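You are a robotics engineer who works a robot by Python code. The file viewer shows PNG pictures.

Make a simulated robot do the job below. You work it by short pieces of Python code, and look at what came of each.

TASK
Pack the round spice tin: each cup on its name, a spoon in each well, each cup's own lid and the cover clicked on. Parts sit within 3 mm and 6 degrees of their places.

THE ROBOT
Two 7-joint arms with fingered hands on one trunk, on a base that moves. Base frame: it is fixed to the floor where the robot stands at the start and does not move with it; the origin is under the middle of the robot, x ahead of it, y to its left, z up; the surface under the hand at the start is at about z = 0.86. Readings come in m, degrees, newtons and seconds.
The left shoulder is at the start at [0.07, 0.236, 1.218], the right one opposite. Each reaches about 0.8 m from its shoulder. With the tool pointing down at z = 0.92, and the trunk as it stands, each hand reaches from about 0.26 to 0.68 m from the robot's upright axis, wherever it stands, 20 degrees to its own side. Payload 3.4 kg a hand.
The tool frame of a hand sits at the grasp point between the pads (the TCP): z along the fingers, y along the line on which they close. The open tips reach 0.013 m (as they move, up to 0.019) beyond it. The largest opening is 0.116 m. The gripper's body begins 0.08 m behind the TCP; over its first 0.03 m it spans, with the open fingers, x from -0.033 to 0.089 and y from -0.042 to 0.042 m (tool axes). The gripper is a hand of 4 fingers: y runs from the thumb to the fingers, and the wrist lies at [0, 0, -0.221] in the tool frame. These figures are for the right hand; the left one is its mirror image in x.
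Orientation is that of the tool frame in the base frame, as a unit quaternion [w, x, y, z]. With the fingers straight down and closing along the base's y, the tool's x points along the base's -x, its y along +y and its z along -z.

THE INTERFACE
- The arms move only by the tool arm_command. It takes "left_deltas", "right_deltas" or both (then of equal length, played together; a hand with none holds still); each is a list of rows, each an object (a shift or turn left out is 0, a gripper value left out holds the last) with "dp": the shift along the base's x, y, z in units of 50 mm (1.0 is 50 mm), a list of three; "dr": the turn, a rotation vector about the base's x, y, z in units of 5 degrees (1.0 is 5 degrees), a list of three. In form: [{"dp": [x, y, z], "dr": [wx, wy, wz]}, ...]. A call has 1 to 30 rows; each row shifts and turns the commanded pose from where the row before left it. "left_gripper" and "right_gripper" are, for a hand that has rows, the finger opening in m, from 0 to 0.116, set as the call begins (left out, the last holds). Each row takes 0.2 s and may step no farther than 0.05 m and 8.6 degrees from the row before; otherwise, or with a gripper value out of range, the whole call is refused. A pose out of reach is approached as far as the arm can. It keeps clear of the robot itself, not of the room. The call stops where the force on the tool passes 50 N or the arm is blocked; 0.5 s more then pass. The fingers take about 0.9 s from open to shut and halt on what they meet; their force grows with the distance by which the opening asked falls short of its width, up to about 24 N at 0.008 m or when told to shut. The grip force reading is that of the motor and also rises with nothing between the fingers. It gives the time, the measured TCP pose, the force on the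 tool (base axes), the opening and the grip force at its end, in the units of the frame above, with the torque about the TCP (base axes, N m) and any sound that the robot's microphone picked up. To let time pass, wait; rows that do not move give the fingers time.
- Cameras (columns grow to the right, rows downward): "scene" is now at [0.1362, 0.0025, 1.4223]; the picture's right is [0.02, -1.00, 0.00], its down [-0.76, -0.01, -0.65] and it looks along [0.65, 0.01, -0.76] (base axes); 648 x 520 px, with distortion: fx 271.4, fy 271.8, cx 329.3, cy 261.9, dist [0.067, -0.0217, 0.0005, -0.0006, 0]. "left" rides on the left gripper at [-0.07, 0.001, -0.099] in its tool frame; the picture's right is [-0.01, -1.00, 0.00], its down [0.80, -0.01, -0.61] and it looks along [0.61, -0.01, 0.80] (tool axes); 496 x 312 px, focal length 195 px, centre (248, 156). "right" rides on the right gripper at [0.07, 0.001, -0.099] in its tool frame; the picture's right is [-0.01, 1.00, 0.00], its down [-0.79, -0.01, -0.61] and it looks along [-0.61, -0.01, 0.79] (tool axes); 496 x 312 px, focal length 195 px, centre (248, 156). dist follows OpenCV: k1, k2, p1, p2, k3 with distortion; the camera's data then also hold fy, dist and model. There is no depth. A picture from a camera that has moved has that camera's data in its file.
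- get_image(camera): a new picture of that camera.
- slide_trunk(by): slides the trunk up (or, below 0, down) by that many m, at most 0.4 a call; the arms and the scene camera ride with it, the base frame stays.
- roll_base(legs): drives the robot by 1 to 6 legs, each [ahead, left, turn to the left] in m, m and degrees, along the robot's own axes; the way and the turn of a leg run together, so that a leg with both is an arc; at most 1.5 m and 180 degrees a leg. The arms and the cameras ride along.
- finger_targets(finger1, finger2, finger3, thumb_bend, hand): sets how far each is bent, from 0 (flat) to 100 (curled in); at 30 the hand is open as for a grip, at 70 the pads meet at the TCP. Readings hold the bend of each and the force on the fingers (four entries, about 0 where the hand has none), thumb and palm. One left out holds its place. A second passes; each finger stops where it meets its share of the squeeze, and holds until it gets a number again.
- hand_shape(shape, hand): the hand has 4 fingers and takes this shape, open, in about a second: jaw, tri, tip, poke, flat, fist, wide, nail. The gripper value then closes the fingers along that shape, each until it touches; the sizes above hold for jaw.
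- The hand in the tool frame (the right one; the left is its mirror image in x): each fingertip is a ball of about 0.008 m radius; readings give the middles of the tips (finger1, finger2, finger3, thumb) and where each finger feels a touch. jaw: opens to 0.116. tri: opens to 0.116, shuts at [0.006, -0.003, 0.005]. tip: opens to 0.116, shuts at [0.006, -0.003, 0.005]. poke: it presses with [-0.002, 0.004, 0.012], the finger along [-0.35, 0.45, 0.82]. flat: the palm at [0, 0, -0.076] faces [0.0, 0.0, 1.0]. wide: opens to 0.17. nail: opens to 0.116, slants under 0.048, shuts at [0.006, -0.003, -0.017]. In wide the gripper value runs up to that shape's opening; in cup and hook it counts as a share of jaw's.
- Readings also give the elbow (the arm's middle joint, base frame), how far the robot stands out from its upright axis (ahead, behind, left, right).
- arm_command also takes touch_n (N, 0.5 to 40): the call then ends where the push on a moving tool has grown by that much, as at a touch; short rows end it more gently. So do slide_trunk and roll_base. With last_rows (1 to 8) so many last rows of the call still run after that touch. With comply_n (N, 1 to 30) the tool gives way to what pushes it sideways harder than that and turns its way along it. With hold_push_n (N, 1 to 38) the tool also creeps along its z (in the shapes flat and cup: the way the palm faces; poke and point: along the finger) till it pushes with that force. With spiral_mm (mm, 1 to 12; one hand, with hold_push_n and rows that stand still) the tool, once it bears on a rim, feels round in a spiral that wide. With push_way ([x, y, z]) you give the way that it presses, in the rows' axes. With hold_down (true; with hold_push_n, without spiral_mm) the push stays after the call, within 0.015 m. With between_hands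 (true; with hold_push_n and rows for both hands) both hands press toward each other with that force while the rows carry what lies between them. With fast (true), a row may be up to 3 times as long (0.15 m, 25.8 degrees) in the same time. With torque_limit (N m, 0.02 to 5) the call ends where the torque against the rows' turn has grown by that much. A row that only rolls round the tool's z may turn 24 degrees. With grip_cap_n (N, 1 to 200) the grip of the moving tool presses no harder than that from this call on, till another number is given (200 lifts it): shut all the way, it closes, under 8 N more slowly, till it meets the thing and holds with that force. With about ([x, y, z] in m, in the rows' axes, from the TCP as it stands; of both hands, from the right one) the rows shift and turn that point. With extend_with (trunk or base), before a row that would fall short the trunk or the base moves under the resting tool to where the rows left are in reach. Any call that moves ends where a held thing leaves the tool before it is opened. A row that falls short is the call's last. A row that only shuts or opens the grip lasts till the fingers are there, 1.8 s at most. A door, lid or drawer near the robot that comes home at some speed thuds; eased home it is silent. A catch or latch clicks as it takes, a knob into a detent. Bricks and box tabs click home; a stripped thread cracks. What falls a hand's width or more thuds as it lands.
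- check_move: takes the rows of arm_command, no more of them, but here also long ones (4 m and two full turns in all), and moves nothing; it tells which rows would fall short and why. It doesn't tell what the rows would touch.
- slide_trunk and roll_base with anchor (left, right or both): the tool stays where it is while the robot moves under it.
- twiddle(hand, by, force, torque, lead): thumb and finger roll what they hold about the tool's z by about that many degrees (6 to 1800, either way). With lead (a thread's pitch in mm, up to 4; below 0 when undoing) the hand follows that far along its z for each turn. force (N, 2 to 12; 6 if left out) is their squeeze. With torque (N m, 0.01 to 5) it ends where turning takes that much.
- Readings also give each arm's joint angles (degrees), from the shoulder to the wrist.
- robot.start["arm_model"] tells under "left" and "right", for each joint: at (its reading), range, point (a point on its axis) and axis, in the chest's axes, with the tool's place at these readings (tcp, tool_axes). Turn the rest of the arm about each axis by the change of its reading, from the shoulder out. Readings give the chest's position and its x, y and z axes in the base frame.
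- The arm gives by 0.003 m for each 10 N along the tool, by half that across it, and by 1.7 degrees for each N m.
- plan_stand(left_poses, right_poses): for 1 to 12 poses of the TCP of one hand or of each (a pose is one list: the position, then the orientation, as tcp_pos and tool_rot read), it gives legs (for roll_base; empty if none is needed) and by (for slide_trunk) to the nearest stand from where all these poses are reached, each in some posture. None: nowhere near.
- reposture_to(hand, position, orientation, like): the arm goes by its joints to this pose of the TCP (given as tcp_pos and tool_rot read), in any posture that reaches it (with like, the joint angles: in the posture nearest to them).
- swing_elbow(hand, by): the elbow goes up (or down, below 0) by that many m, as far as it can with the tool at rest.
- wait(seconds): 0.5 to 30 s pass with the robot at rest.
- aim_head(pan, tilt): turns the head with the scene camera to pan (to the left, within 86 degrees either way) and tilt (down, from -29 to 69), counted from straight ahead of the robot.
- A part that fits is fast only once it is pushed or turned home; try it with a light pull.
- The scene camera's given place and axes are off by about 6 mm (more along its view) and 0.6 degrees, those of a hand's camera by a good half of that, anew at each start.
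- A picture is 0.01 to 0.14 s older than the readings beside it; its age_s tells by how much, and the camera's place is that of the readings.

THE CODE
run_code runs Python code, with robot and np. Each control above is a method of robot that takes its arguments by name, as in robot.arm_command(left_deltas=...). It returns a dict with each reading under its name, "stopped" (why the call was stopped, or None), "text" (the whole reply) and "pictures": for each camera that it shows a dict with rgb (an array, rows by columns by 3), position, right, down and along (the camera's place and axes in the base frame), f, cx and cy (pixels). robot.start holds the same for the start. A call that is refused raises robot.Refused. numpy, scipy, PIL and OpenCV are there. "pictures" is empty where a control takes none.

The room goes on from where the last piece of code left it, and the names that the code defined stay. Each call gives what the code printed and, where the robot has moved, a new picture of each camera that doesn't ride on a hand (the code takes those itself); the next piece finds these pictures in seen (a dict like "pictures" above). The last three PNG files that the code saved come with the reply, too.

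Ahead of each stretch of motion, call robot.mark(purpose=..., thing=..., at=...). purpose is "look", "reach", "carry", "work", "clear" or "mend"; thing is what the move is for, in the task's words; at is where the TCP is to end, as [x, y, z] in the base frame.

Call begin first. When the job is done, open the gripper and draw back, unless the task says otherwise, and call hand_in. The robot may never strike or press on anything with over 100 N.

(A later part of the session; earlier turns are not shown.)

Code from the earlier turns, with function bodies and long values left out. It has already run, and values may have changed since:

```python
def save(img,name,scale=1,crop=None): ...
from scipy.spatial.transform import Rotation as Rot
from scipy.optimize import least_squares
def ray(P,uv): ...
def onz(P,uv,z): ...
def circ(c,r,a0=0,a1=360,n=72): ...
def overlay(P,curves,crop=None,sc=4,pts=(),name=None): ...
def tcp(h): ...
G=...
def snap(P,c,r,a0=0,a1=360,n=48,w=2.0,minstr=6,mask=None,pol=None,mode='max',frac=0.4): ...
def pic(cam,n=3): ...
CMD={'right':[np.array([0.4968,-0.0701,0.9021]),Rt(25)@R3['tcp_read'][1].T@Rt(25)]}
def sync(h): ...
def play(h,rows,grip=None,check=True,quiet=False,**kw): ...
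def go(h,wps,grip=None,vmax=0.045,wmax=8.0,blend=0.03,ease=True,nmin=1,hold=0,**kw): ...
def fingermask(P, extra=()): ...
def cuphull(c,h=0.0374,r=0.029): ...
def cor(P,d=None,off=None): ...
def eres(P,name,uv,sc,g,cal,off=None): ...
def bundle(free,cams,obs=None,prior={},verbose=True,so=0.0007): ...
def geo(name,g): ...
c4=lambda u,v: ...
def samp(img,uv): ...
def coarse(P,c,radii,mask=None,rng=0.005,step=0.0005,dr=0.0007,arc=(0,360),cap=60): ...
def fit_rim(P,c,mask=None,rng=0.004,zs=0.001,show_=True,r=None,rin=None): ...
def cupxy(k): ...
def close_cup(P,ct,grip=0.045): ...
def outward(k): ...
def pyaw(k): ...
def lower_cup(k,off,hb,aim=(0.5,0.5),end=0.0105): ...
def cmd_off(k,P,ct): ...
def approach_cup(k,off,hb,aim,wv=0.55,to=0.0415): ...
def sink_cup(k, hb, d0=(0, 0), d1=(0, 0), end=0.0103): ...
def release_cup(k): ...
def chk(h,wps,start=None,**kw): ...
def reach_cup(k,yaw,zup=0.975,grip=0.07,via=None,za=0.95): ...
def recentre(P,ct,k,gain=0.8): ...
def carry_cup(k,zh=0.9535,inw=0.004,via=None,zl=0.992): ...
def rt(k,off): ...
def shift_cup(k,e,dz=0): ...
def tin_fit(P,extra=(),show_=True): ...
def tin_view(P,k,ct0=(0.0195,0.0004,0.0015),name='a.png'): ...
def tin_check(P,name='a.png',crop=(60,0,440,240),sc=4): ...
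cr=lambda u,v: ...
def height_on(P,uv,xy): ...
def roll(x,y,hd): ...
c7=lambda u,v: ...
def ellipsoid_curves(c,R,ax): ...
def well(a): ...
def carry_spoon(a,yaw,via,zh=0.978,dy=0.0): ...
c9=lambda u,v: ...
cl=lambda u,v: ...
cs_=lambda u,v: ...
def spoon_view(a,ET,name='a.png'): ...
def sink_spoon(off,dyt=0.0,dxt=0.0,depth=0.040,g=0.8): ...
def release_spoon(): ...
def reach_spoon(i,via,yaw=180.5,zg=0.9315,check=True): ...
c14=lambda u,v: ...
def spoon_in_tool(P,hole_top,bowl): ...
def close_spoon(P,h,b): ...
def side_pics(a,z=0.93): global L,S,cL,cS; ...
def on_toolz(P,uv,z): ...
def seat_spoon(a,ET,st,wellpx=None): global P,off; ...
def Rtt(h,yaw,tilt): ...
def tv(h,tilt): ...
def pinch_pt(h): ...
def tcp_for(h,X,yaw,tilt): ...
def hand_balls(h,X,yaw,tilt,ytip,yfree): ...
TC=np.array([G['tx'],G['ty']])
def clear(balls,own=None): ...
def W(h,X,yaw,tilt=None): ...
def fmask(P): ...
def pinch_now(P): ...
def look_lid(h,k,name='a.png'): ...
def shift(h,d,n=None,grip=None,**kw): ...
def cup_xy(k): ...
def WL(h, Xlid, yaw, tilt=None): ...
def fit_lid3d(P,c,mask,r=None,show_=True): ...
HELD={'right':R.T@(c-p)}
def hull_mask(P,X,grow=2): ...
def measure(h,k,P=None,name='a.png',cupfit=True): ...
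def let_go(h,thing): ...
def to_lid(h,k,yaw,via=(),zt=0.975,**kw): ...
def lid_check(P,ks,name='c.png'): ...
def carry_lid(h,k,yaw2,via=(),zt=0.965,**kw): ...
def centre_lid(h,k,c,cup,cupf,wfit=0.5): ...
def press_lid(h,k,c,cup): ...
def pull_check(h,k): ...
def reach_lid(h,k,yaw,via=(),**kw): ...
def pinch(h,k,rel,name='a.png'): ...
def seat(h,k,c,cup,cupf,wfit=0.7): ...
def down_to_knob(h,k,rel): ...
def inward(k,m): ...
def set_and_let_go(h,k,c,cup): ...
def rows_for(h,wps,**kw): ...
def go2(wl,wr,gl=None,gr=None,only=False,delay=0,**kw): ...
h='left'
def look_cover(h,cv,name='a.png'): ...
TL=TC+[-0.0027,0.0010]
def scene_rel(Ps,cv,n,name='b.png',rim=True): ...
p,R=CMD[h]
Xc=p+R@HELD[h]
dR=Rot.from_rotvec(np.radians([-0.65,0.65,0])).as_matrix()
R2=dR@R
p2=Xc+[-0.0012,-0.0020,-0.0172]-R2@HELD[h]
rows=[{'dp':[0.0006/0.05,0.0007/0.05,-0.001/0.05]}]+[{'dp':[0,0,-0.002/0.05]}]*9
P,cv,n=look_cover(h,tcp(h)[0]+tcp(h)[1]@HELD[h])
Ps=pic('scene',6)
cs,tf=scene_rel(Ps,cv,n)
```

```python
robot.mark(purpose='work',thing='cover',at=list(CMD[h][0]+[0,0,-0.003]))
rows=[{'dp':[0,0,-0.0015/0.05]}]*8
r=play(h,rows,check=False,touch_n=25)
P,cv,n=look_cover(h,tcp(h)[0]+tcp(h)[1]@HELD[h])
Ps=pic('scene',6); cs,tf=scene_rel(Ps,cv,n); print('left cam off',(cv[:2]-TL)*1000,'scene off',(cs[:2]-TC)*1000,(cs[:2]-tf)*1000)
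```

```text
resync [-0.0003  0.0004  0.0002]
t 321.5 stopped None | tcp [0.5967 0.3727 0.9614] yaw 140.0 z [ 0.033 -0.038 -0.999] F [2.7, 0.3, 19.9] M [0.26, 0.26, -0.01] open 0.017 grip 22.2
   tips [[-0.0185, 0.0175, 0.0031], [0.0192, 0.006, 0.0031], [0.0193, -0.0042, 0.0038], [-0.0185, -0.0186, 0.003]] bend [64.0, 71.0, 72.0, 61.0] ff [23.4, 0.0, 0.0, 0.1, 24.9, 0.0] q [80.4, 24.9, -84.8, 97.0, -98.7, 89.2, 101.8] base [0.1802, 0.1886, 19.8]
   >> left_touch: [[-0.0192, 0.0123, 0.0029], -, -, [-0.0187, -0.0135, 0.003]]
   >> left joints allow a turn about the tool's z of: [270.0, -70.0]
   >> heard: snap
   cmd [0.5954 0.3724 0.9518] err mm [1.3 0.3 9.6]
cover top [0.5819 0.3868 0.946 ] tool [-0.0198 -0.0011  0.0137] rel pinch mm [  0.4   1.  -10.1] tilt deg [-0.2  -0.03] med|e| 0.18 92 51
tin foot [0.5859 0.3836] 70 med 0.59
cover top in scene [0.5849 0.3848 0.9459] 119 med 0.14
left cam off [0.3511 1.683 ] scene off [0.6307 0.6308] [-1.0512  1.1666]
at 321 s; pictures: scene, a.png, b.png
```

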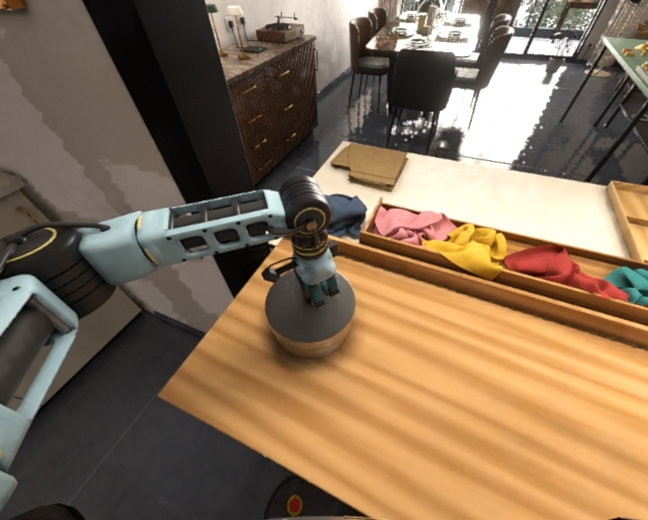

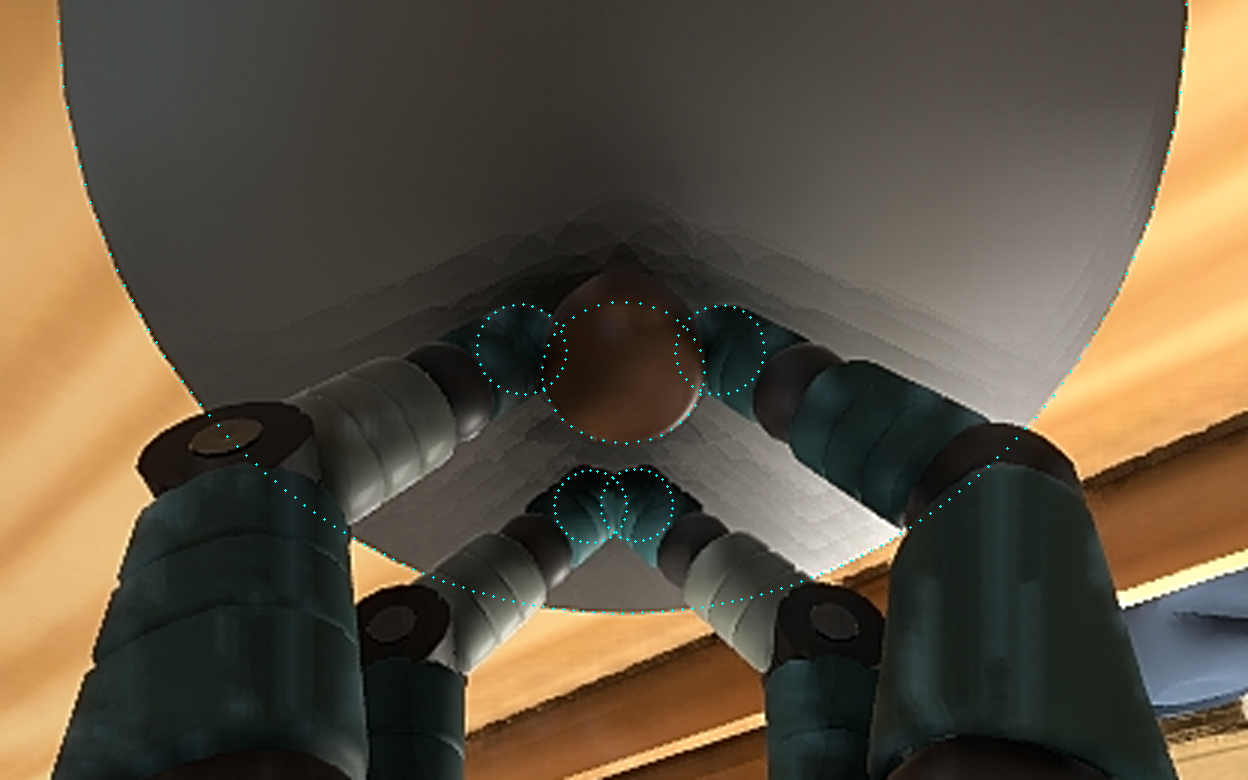

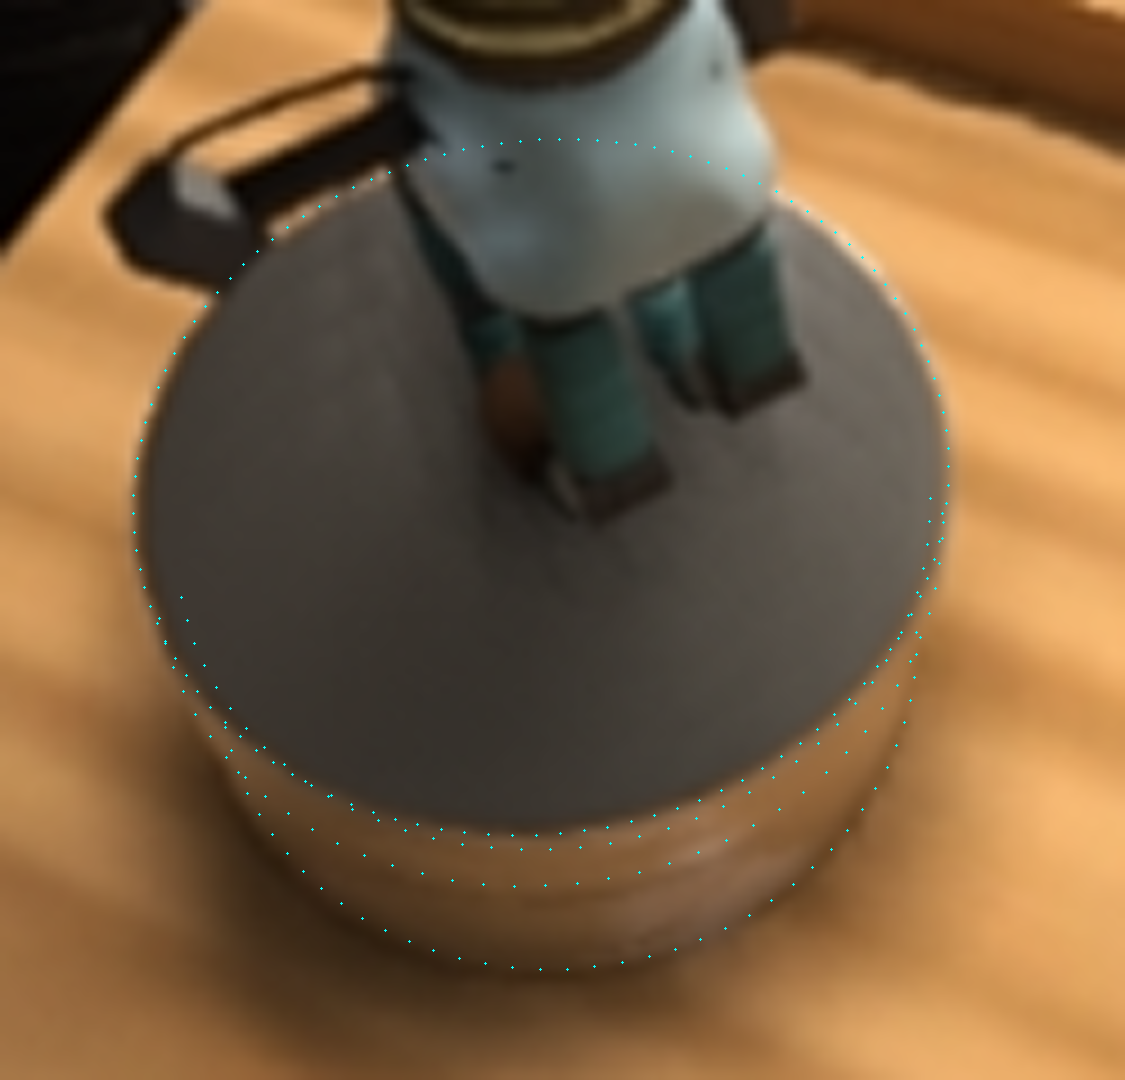

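```python
robot.mark(purpose='work',thing='cover',at=list(CMD[h][0]+[0,0,0.0135]))
r=play(h,[{'dp':[0,0,0.0135/3/0.05]}]*3+[{'dp':[0,0,0]}]*3,check=False)
P,cv,n=look_cover(h,tcp(h)[0]+tcp(h)[1]@HELD[h])
```

```text
t 323.0 stopped None | tcp [0.5968 0.374  0.9686] yaw 140.0 z [ 0.029 -0.044 -0.999] F [0.3, -0.5, -1.9] M [-0.02, -0.06, -0.02] open 0.0162 grip 22.3
   tips [[-0.0191, 0.018, 0.0033], [0.0192, 0.006, 0.0031], [0.0193, -0.0042, 0.0038], [-0.0185, -0.0186, 0.003]] bend [63.0, 71.0, 72.0, 61.0] ff [18.5, 0.0, 0.1, 0.0, 18.5, 0.1] q [80.9, 25.3, -84.1, 97.7, -97.7, 89.9, 102.0] base [0.1801, 0.1886, 19.8]
   >> left_mean force: [0.78, -0.75, -5.02]
   >> left_touch: [[-0.0189, 0.0145, 0.0045], -, -, [-0.0186, -0.0138, 0.0027]]
   >> right_mean force: [0.05, -0.05, 0.05]
   >> left joints allow a turn about the tool's z of: [270.0, -70.0]
   >> heard: pop
   cmd [0.5954 0.3724 0.9653] err mm [1.4 1.6 3.3]
cover top [0.581  0.3869 0.9514] tool [-0.02   -0.0007  0.0153] rel pinch mm [  0.1   0.6 -11.7] tilt deg [-0.26 -0.09] med|e| 0.16 91 49
at 323 s; pictures: scene, a.png
```

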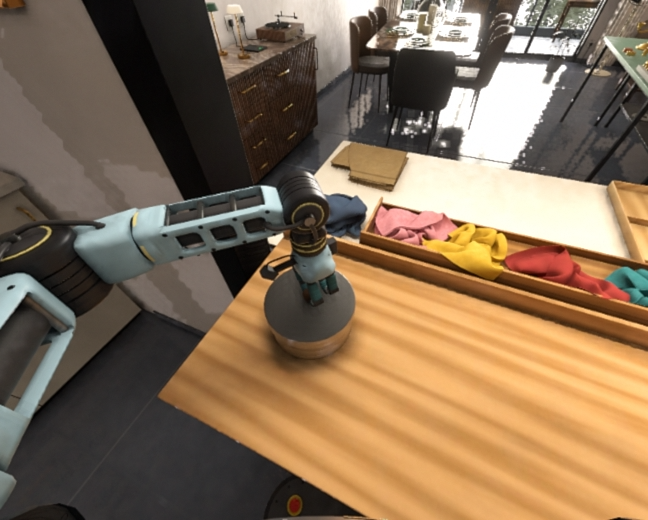

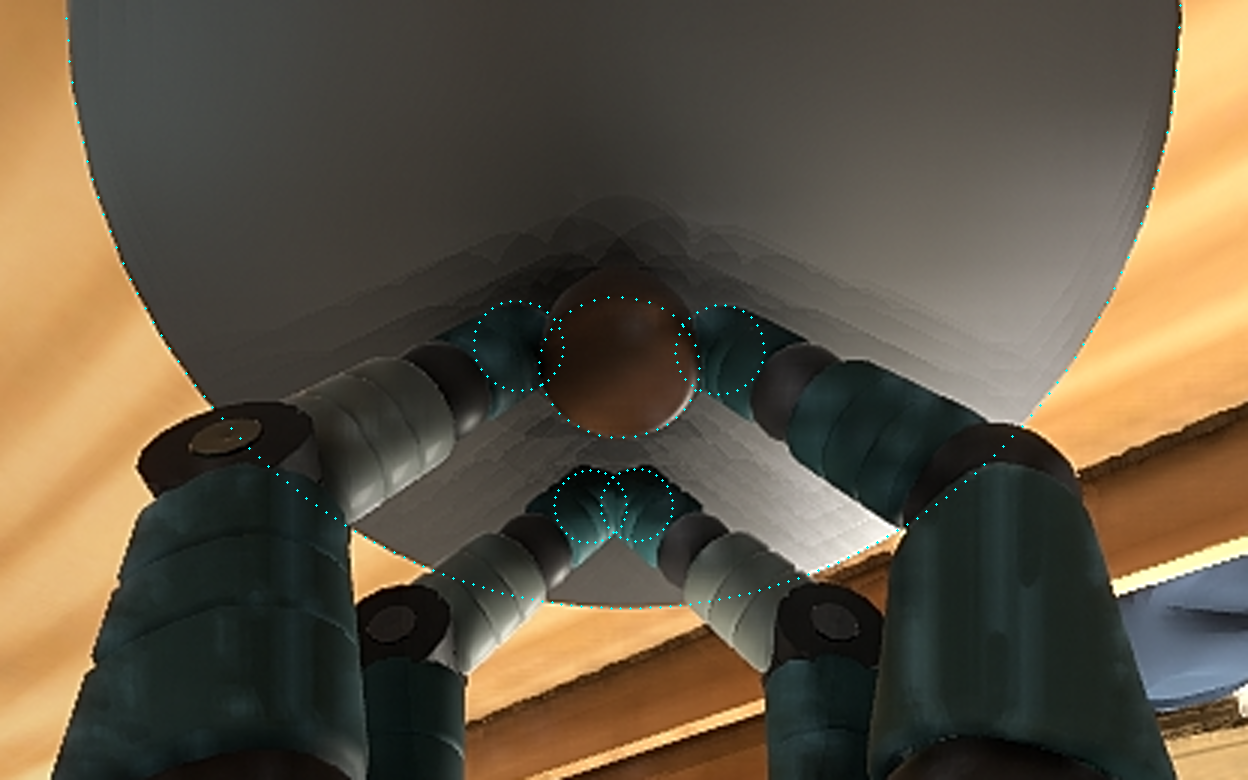

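```python
robot.mark(purpose='mend',thing='cover',at=list(CMD[h][0]+[0,0,0.018]))
r=play(h,[{'dp':[0,0,0.006/0.05]}]*3,check=False)
P,cv,n=look_cover(h,tcp(h)[0]+tcp(h)[1]@HELD[h])
Ps=pic('scene',6); cs,tf=scene_rel(Ps,cv,n); print('left cam off',(cv[:2]-TL)*1000,'scene off',(cs[:2]-TC)*1000,(cs[:2]-tf)*1000)
```

```text
t 324.1 stopped None | tcp [0.5955 0.3725 0.9848] yaw 140.0 z [ 0.03  -0.045 -0.999] F [-0.4, 0.9, -2.6] M [-0.03, -0.03, 0.02] open 0.0162 grip 22.2
   tips [[-0.0191, 0.018, 0.0033], [0.0192, 0.006, 0.0031], [0.0193, -0.0042, 0.0038], [-0.0185, -0.0186, 0.003]] bend [63.0, 71.0, 72.0, 61.0] ff [18.5, 0.0, 0.0, 0.0, 18.5, 0.0] q [82.4, 25.2, -82.8, 98.0, -96.2, 91.6, 102.4] base [0.1802, 0.1886, 19.8]
   >> left_touch: [[-0.0185, 0.0145, 0.0045], -, -, [-0.018, -0.0138, 0.0037]]
   >> left joints allow a turn about the tool's z of: [270.0, -70.0]
   cmd [0.5954 0.3724 0.9833] err mm [0.1 0.1 1.5]
cover top [0.5807 0.3848 0.9689] tool [-0.02   -0.0007  0.0153] rel pinch mm [  0.1   0.7 -11.7] tilt deg [-0.25 -0.16] med|e| 0.14 91 46
tin foot [0.5848 0.3865] 67 med 0.22
cover top in scene [0.5833 0.3844 0.9682] 118 med 0.17
left cam off [-0.8759 -0.3489] scene off [-0.8952  0.2193] [-1.4655 -2.114 ]
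at 324 s; pictures: scene, a.png, b.png
```

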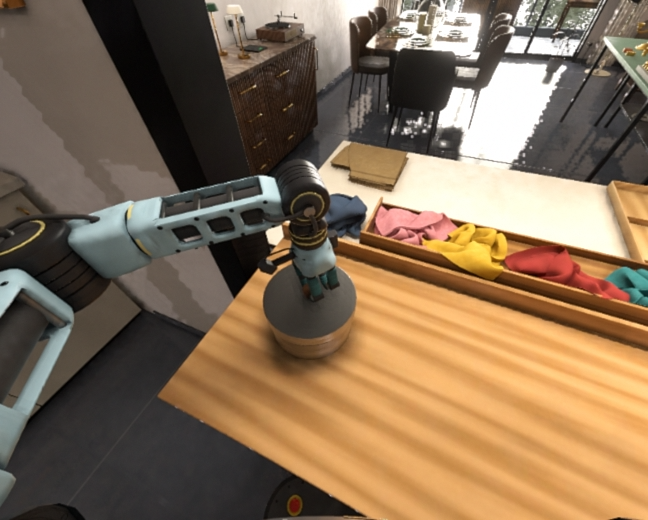

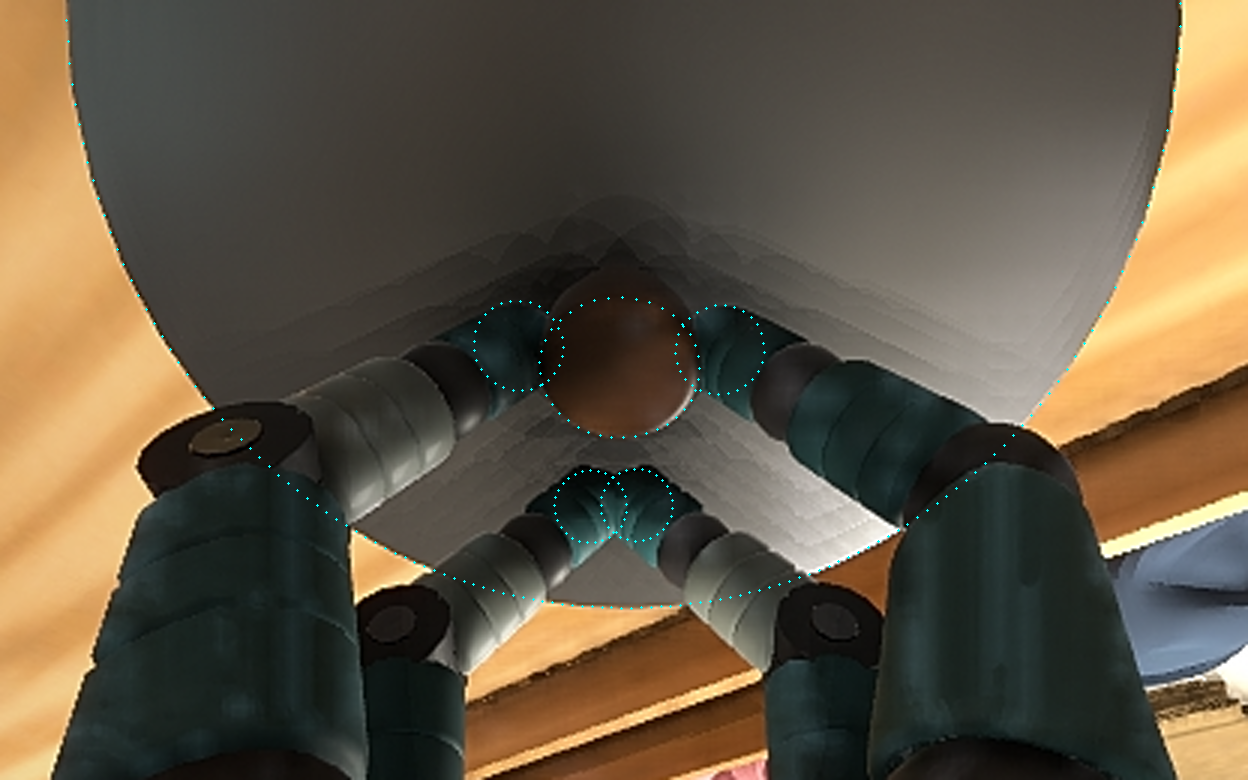

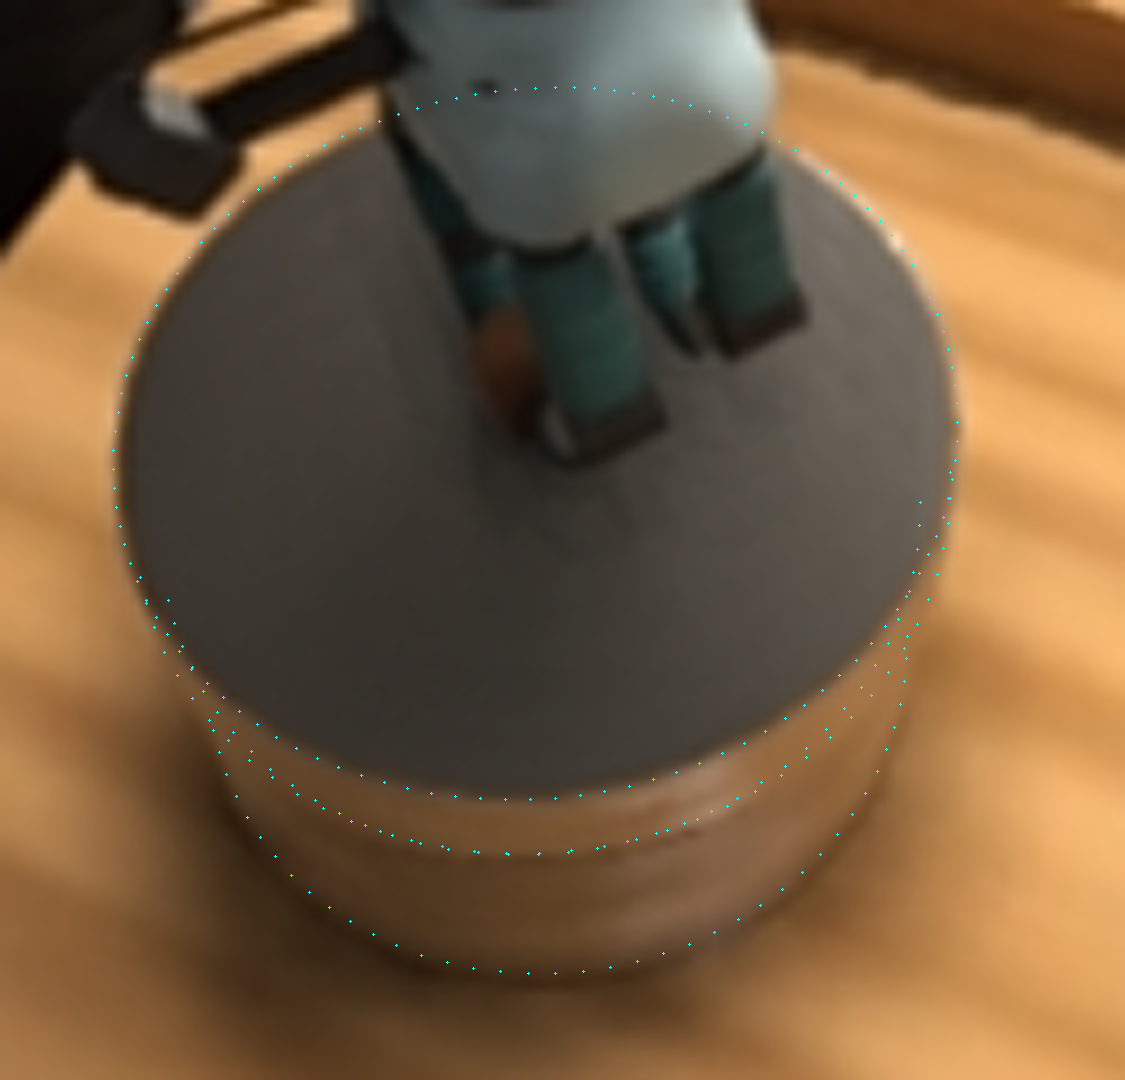

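```python
robot.mark(purpose='mend',thing='cover',at=[0.5957,0.3724,0.9625])
rows=[{'dp':[0.0003/0.05,0,-0.005/0.05]},{'dp':[0,0,-0.005/0.05]},{'dp':[0,0,-0.004/0.05]}]+[{'dp':[0,0,-0.002/0.05]}]*6
r=play(h,rows,check=False,touch_n=6)
P,cv,n=look_cover(h,tcp(h)[0]+tcp(h)[1]@HELD[h])
Ps=pic('scene',6); cs,tf=scene_rel(Ps,cv,n); print('left cam off',(cv[:2]-TL)*1000,'scene off',(cs[:2]-TC)*1000,(cs[:2]-tf)*1000)
```

```text
resync [0.0002 0.     0.0047]
t 326.5 stopped stopped in row 9 (left hand): the force on the tool changed by as much as was asked; the commanded pose now lies on the row's line, as far along as the tool got | tcp [0.5962 0.3727 0.9639] yaw 140.0 z [ 0.027 -0.042 -0.999] F [-0.4, 0.2, -0.9] M [-0.03, 0.0, -0.02] open 0.0163 grip 22.2
   tips [[-0.0191, 0.018, 0.0033], [0.0192, 0.006, 0.0031], [0.0193, -0.0042, 0.0038], [-0.0185, -0.0186, 0.003]] bend [63.0, 71.0, 72.0, 61.0] ff [19.8, 0.0, 0.0, 0.0, 20.1, 0.0] q [80.5, 25.0, -84.3, 97.4, -98.2, 89.7, 102.0] base [0.1802, 0.1886, 19.8]
   >> left_touch: [[-0.0187, 0.0128, 0.0037], -, -, [-0.0173, -0.0136, 0.0026]]
   >> left joints allow a turn about the tool's z of: [270.0, -70.0]
   >> stopped in row 9 (left hand): the force on the tool changed by as much as was asked; the commanded pose now lies on the row's line, as far along as the tool got
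   cmd [0.5959 0.3724 0.962 ] err mm [0.3 0.3 1.9]
cover top [0.5809 0.3852 0.9474] tool [-0.0199 -0.0008  0.0151] rel pinch mm [  0.2   0.7 -11.4] tilt deg [-0.15  0.01] med|e| 0.13 91 45
tin foot [0.5847 0.3849] 70 med 0.49
cover top in scene [0.5837 0.3847 0.9472] 121 med 0.16
left cam off [-0.67    0.0303] scene off [-0.5881  0.5072] [-1.0723 -0.1822]
at 327 s; pictures: scene, a.png, b.png
```

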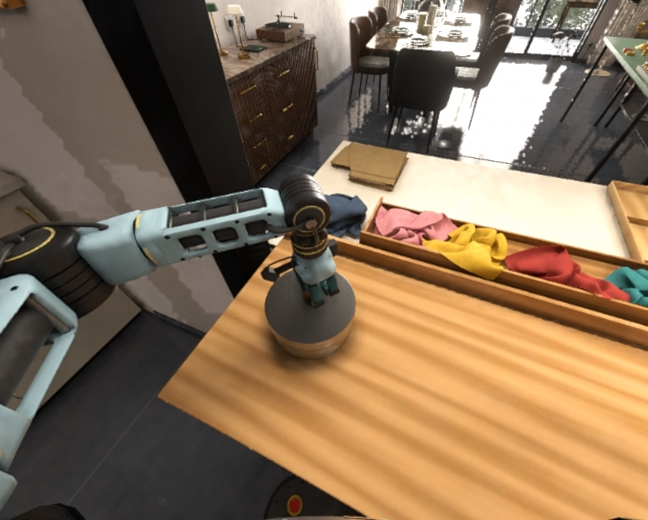

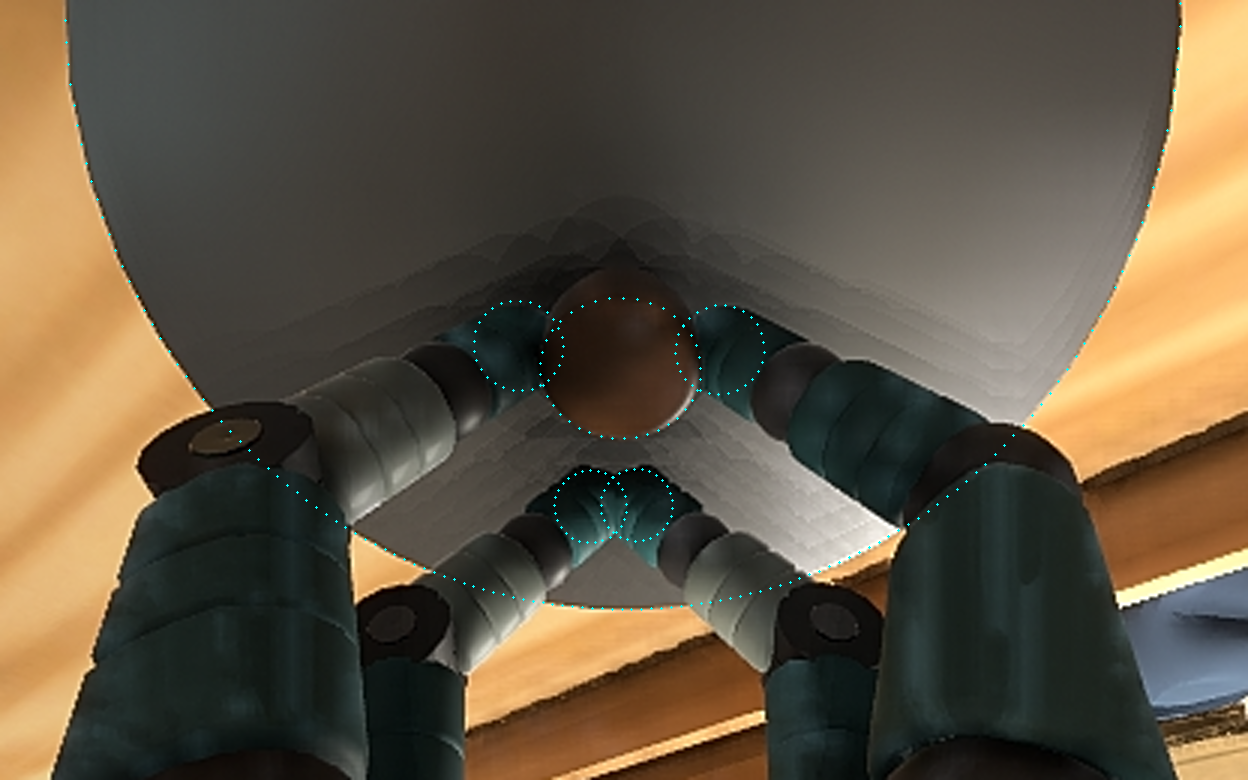

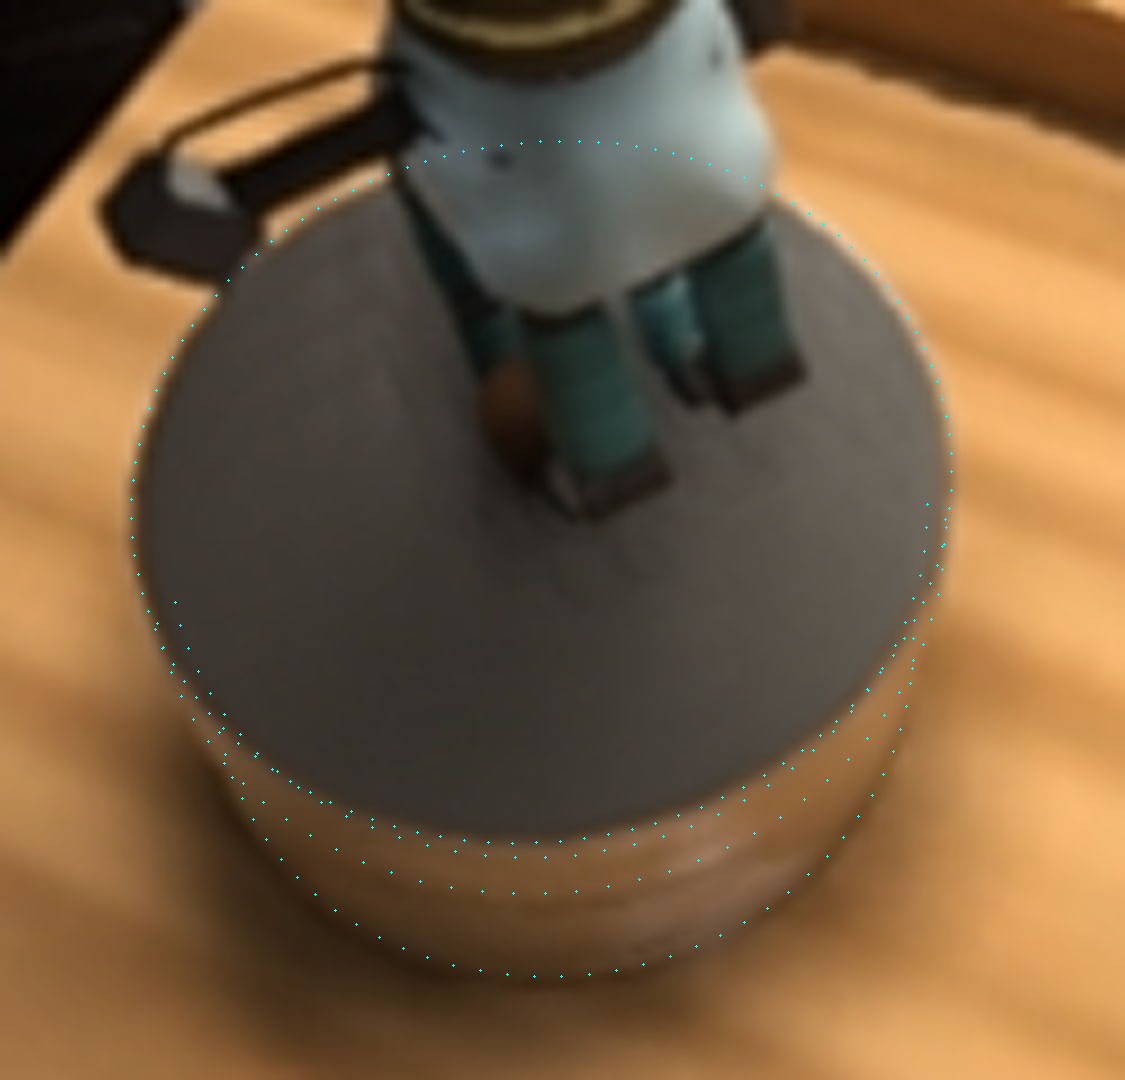

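```python
robot.mark(purpose='work',thing='cover',at=list(CMD[h][0]+[0,0,-0.002]))
rows=[{'dp':[0,0,-0.0015/0.05]}]*9+[{'dp':[0,0,0]}]*2
r=play(h,rows,check=False,touch_n=33)
P,cv,n=look_cover(h,tcp(h)[0]+tcp(h)[1]@HELD[h])
if 'snap' in r['text']:
    F=r['left_wrist_force'][2]; up=max(0,(F-3)*0.00036); print('ease off',up)
    r=play(h,[{'dp':[0,0,up/3/0.05]}]*3+[{'dp':[0,0,0]}]*3,check=False)
    P,cv,n=look_cover(h,tcp(h)[0]+tcp(h)[1]@HELD[h])
```

```text
resync [ 0.0004 -0.0002  0.0005]
t 328.9 stopped None | tcp [0.5957 0.3724 0.9601] yaw 140.0 z [ 0.031 -0.032 -0.999] F [2.2, 2.4, 24.1] M [0.34, 0.26, -0.03] open 0.0179 grip 21.5
   tips [[-0.0203, 0.0167, 0.0032], [0.0192, 0.006, 0.0031], [0.0193, -0.0042, 0.0038], [-0.0192, -0.0191, 0.0035]] bend [64.0, 71.0, 72.0, 60.0] ff [23.5, 0.0, 0.0, 0.1, 27.2, 0.1] q [80.2, 24.5, -84.8, 96.8, -98.8, 89.6, 101.9] base [0.1802, 0.1886, 19.8]
   >> left_mean force: [2.35, 3.17, 24.06]
   >> left_touch: [[-0.0191, 0.0117, 0.0023], -, -, [-0.0185, -0.0154, 0.0031]]
   >> right_mean force: [-0.18, -0.17, 0.05]
   >> left joints allow a turn about the tool's z of: [270.0, -70.0]
   >> heard: snap
   cmd [0.5962 0.3722 0.949 ] err mm [-0.5  0.2 11.1]
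cover top [0.5823 0.3849 0.9447] tool [-0.0185 -0.0013  0.0146] rel pinch mm [  1.5   0.3 -10.9] tilt deg [0.31 1.26] med|e| 0.31 75 39
ease off 0.007596000000000001
t 330.2 stopped None | tcp [0.5961 0.3722 0.962 ] yaw 140.0 z [ 0.03  -0.041 -0.999] F [1.5, -1.3, 6.7] M [0.08, 0.12, 0.05] open 0.0176 grip 21.8
   tips [[-0.0203, 0.0167, 0.0032], [0.0192, 0.006, 0.0031], [0.0193, -0.0042, 0.0038], [-0.0195, -0.0187, 0.0032]] bend [64.0, 71.0, 72.0, 60.0] ff [21.6, 0.0, 0.1, 0.0, 21.4, 0.1] q [80.2, 25.0, -84.5, 97.3, -98.6, 89.5, 102.0] base [0.1802, 0.1886, 19.8]
   >> left_mean force: [0.74, -0.23, 7.1]
   >> left_touch: [[-0.0193, 0.0137, 0.0031], -, -, [-0.0184, -0.0152, 0.0032]]
   >> right_mean force: [-0.04, -0.11, -0.11]
   >> left joints allow a turn about the tool's z of: [270.0, -70.0]
   cmd [0.5962 0.3722 0.9566] err mm [-0.1  0.   5.4]
cover top [0.5808 0.3863 0.9467] tool [-0.0199 -0.0015  0.0138] rel pinch mm [  0.6   1.3 -10.1] tilt deg [-0.1  -0.06] med|e| 0.17 88 47
at 330 s; pictures: scene, a.png
```

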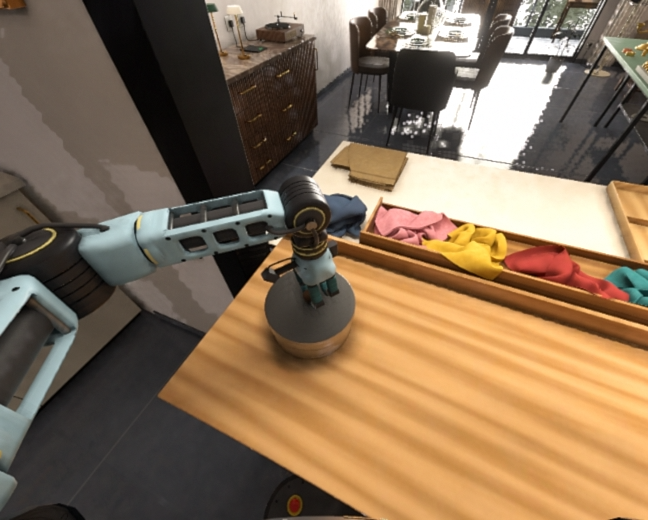

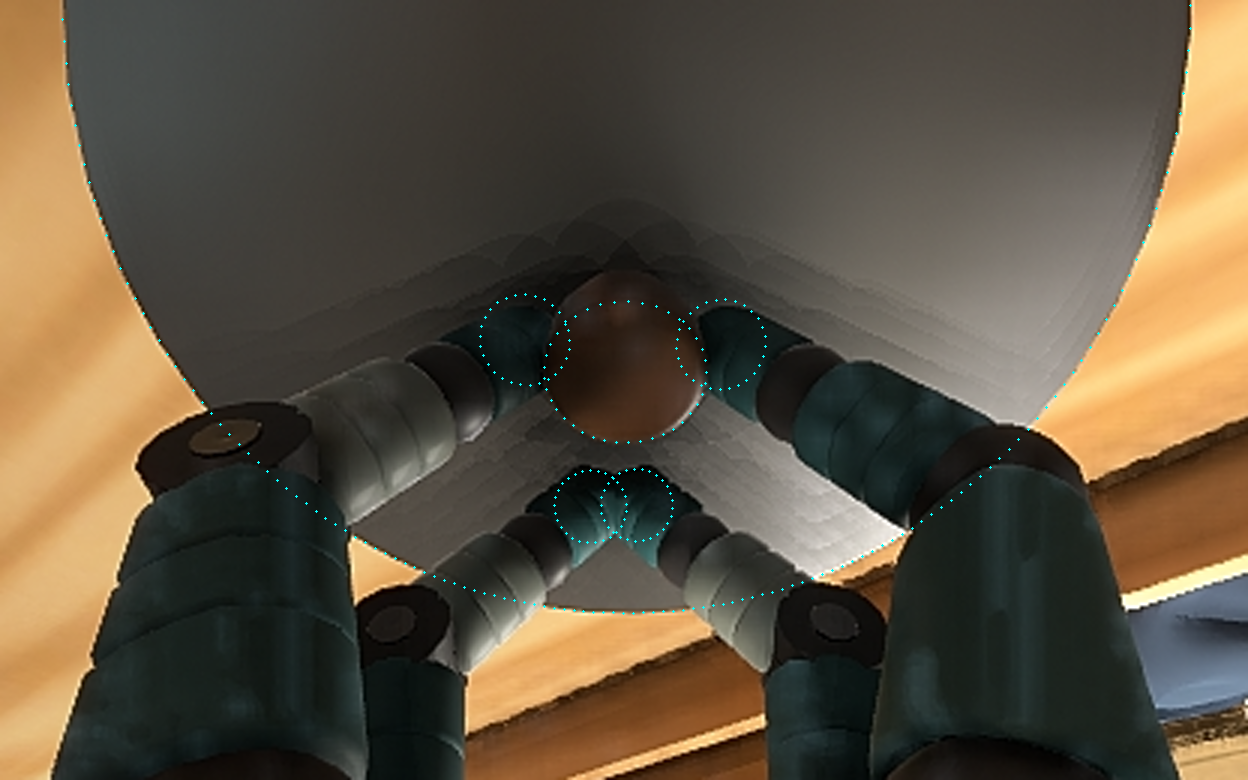

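```python
r=play(h,[{'dp':[0,0,0.0017/0.05]}]*2+[{'dp':[0,0,0]}]*3,check=False)
F=r['left_mean force'][2]; up=min(0.0018,max(0,(F+4.0)*0.00042)); print('up',up)
if 'pop' not in r['text'] and up>0.0002:
    r=play(h,[{'dp':[0,0,up/0.05]}]+[{'dp':[0,0,0]}]*4,check=False)
P,cv,n=look_cover(h,tcp(h)[0]+tcp(h)[1]@HELD[h])
```

```text
t 331.3 stopped None | tcp [0.5965 0.3736 0.9613] yaw 140.0 z [ 0.03  -0.045 -0.999] F [-1.6, -0.7, 0.0] M [-0.01, 0.02, 0.06] open 0.0171 grip 22.1
   tips [[-0.0184, 0.0183, 0.0031], [0.0192, 0.006, 0.0031], [0.0193, -0.0042, 0.0038], [-0.0195, -0.0187, 0.0032]] bend [64.0, 71.0, 72.0, 60.0] ff [20.9, 0.0, 0.1, 0.0, 19.7, 0.1] q [80.2, 25.0, -84.4, 97.2, -98.4, 89.5, 101.9] base [0.1802, 0.1886, 19.8]
   >> left_mean force: [-1.81, -0.56, 0.17]
   >> left_touch: [[-0.0191, 0.0132, 0.0032], -, -, [-0.0181, -0.0141, 0.0037]]
   >> right_mean force: [-0.15, -0.17, -0.26]
   >> left joints allow a turn about the tool's z of: [270.0, -70.0]
   cmd [0.5962 0.3722 0.96  ] err mm [0.3 1.4 1.3]
up 0.0017514
t 332.4 stopped None | tcp [0.5965 0.3736 0.9617] yaw 140.1 z [ 0.03  -0.045 -0.999] F [-1.7, 0.0, -3.8] M [-0.05, -0.01, 0.02] open 0.0168 grip 22.1
   tips [[-0.0184, 0.0183, 0.0031], [0.0192, 0.006, 0.0031], [0.0193, -0.0042, 0.0038], [-0.0195, -0.0187, 0.0032]] bend [63.0, 71.0, 72.0, 61.0] ff [20.0, 0.1, 0.0, 0.1, 19.2, 0.0] q [80.2, 25.1, -84.3, 97.5, -98.4, 89.4, 102.0] base [0.1802, 0.1886, 19.8]
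   >> left_mean force: [-1.24, -0.08, -3.66]
   >> left_touch: [[-0.0196, 0.0137, 0.0027], -, -, [-0.0177, -0.0136, 0.0032]]
   >> right_mean force: [-0.29, -0.06, 0.27]
   >> left joints allow a turn about the tool's z of: [270.0, -70.0]
   cmd [0.5962 0.3722 0.9618] err mm [ 0.3  1.4 -0.1]
cover top [0.5819 0.3874 0.946 ] tool [-0.0202 -0.0008  0.0148] rel pinch mm [ -0.1   0.8 -11.2] tilt deg [-0.3   0.03] med|e| 0.17 91 52
at 332 s; pictures: scene, a.png
```

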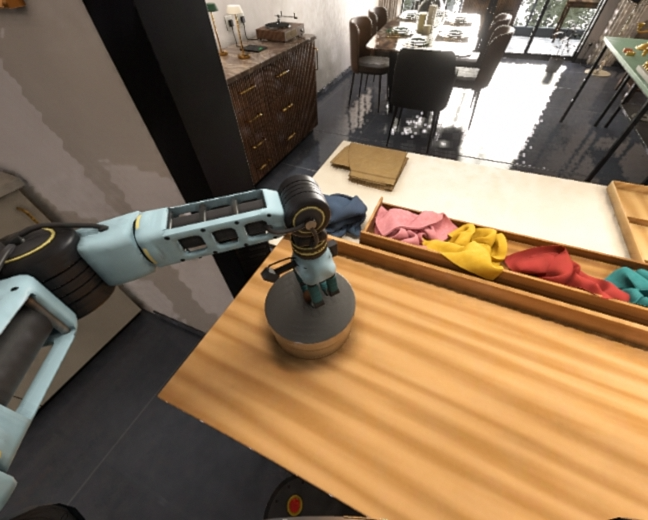

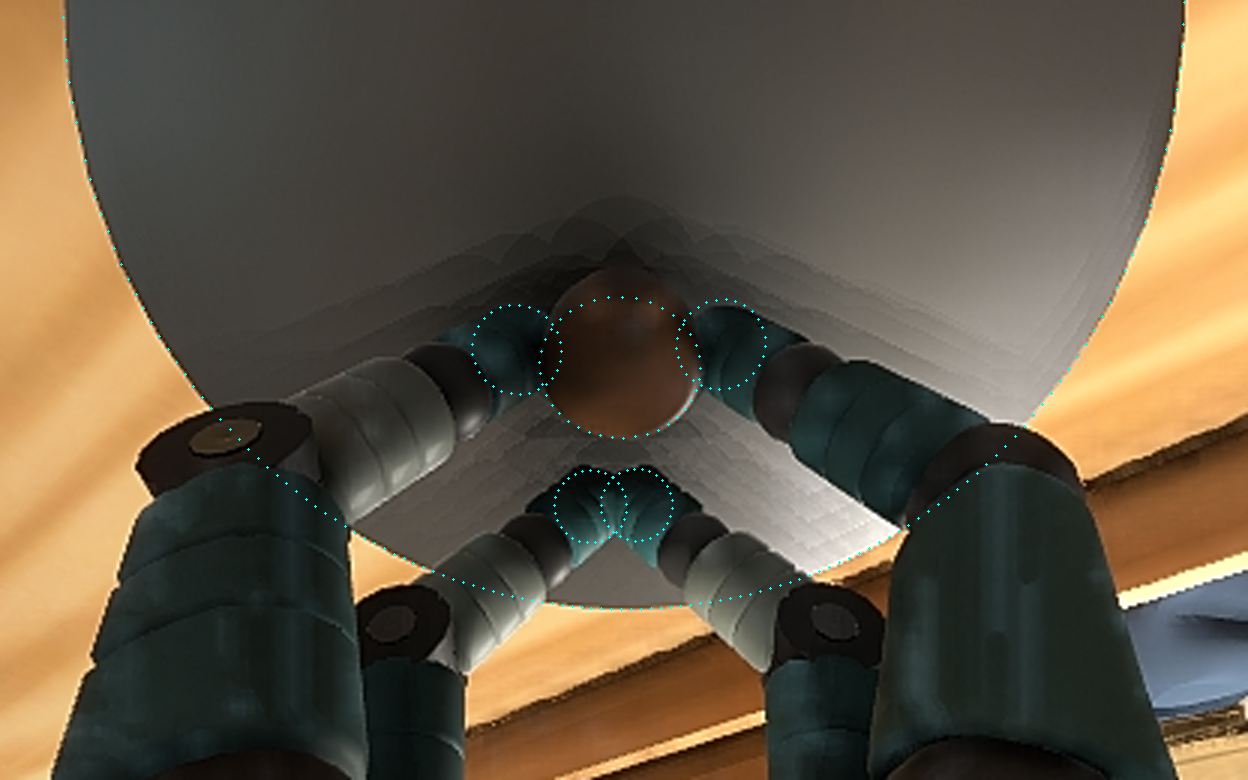

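```python
robot.mark(purpose='clear',thing='cover',at=[0.50,0.60,1.10])
r=shift(h,[0,0,-0.002],1)
r=play(h,[{'dp':[0,0,0]},{'dp':[0,0,0.001/0.05]}],0.056,check=False)
ff=r['left_finger forces']; tips=np.array(r['left_fingertips']); print(ff,tips[:,1])
assert abs(tips[:,1]).min()>0.027 and 'pop' not in r['text']
p=CMD[h][0]
wps=[(p+[0,0,0.07],140,tv(h,3)),([0.50,0.60,1.10],110,[0,0,0])]
r=go(h,wps,grip=0.07,vmax=0.04,blend=0.04)
Ps=pic('scene',6); save(Ps['rgb'],'b.png',8,(250,250,380,375))
P=pic('left',4); save(P['rgb'],'a.png',3)
```

```text
t 333.0 stopped None | tcp [0.5963 0.3735 0.9614] yaw 140.1 z [ 0.031 -0.043 -0.999] F [1.0, 0.5, -0.8] M [-0.01, -0.02, 0.0] open 0.0168 grip 22.2
   tips [[-0.0184, 0.0183, 0.0031], [0.0192, 0.006, 0.0031], [0.0193, -0.0042, 0.0038], [-0.0195, -0.0187, 0.0032]] bend [64.0, 71.0, 72.0, 61.0] ff [19.3, 0.1, 0.0, 0.0, 20.6, 0.0] q [80.2, 25.2, -84.3, 97.7, -98.5, 89.4, 102.1] base [0.1802, 0.1886, 19.8]
   >> left_touch: [[-0.0188, 0.0122, 0.0029], -, -, [-0.0176, -0.0146, 0.0026]]
   >> left joints allow a turn about the tool's z of: [270.0, -70.0]
   cmd [0.5962 0.3722 0.9598] err mm [0.1 1.3 1.6]
t 335.2 stopped None | tcp [0.5944 0.3723 0.9619] yaw 140.0 z [ 0.027 -0.042 -0.999] F [-1.2, 1.0, 2.9] M [0.16, -0.02, 0.07] open 0.0548 grip 0.0
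   tips [[-0.0194, 0.035, 0.0053], [0.0195, 0.0356, 0.0047], [0.0192, -0.0367, 0.0054], [-0.019, -0.0351, 0.005]] bend [51.0, 51.0, 51.0, 52.0] ff [0.0, 0.1, 0.0, 0.0, 2.7, 0.1] q [80.2, 24.8, -84.5, 97.4, -98.7, 89.5, 102.2] base [0.1802, 0.1886, 19.8]
   >> left_touch: [-, -, -, [-0.0238, -0.0397, 0.0138]]
   >> left joints allow a turn about the tool's z of: [270.0, -70.0]
   cmd [0.5962 0.3722 0.9608] err mm [-1.8  0.1  1.1]
[0.0, 0.1, 0.0, 0.0, 2.7, 0.1] [ 0.035   0.0356 -0.0367 -0.0351]
t 337.7 stopped None | tcp [0.4995 0.5997 1.0989] yaw 109.8 z [ 0.003 -0.002 -1.   ] F [0.4, 0.0, -0.3] M [-0.01, -0.03, -0.01] open 0.0683 grip 0.2
   tips [[-0.0189, 0.0421, 0.0053], [0.0184, 0.043, 0.0056], [0.019, -0.0429, 0.0054], [-0.018, -0.0426, 0.0042]] bend [46.0, 46.0, 46.0, 47.0] ff [0.0, 0.0, 0.0, 0.0, 0.1, 0.0] q [88.9, 63.4, -69.9, 108.6, -84.2, 107.9, 46.1] base [0.1802, 0.1886, 19.8]
   >> left joints allow a turn about the tool's z of: [210.0, -120.0]
   cmd [0.5 0.6 1.1] err mm [-0.5 -0.3 -1.1]
at 338 s; pictures: scene, b.png, a.png
```

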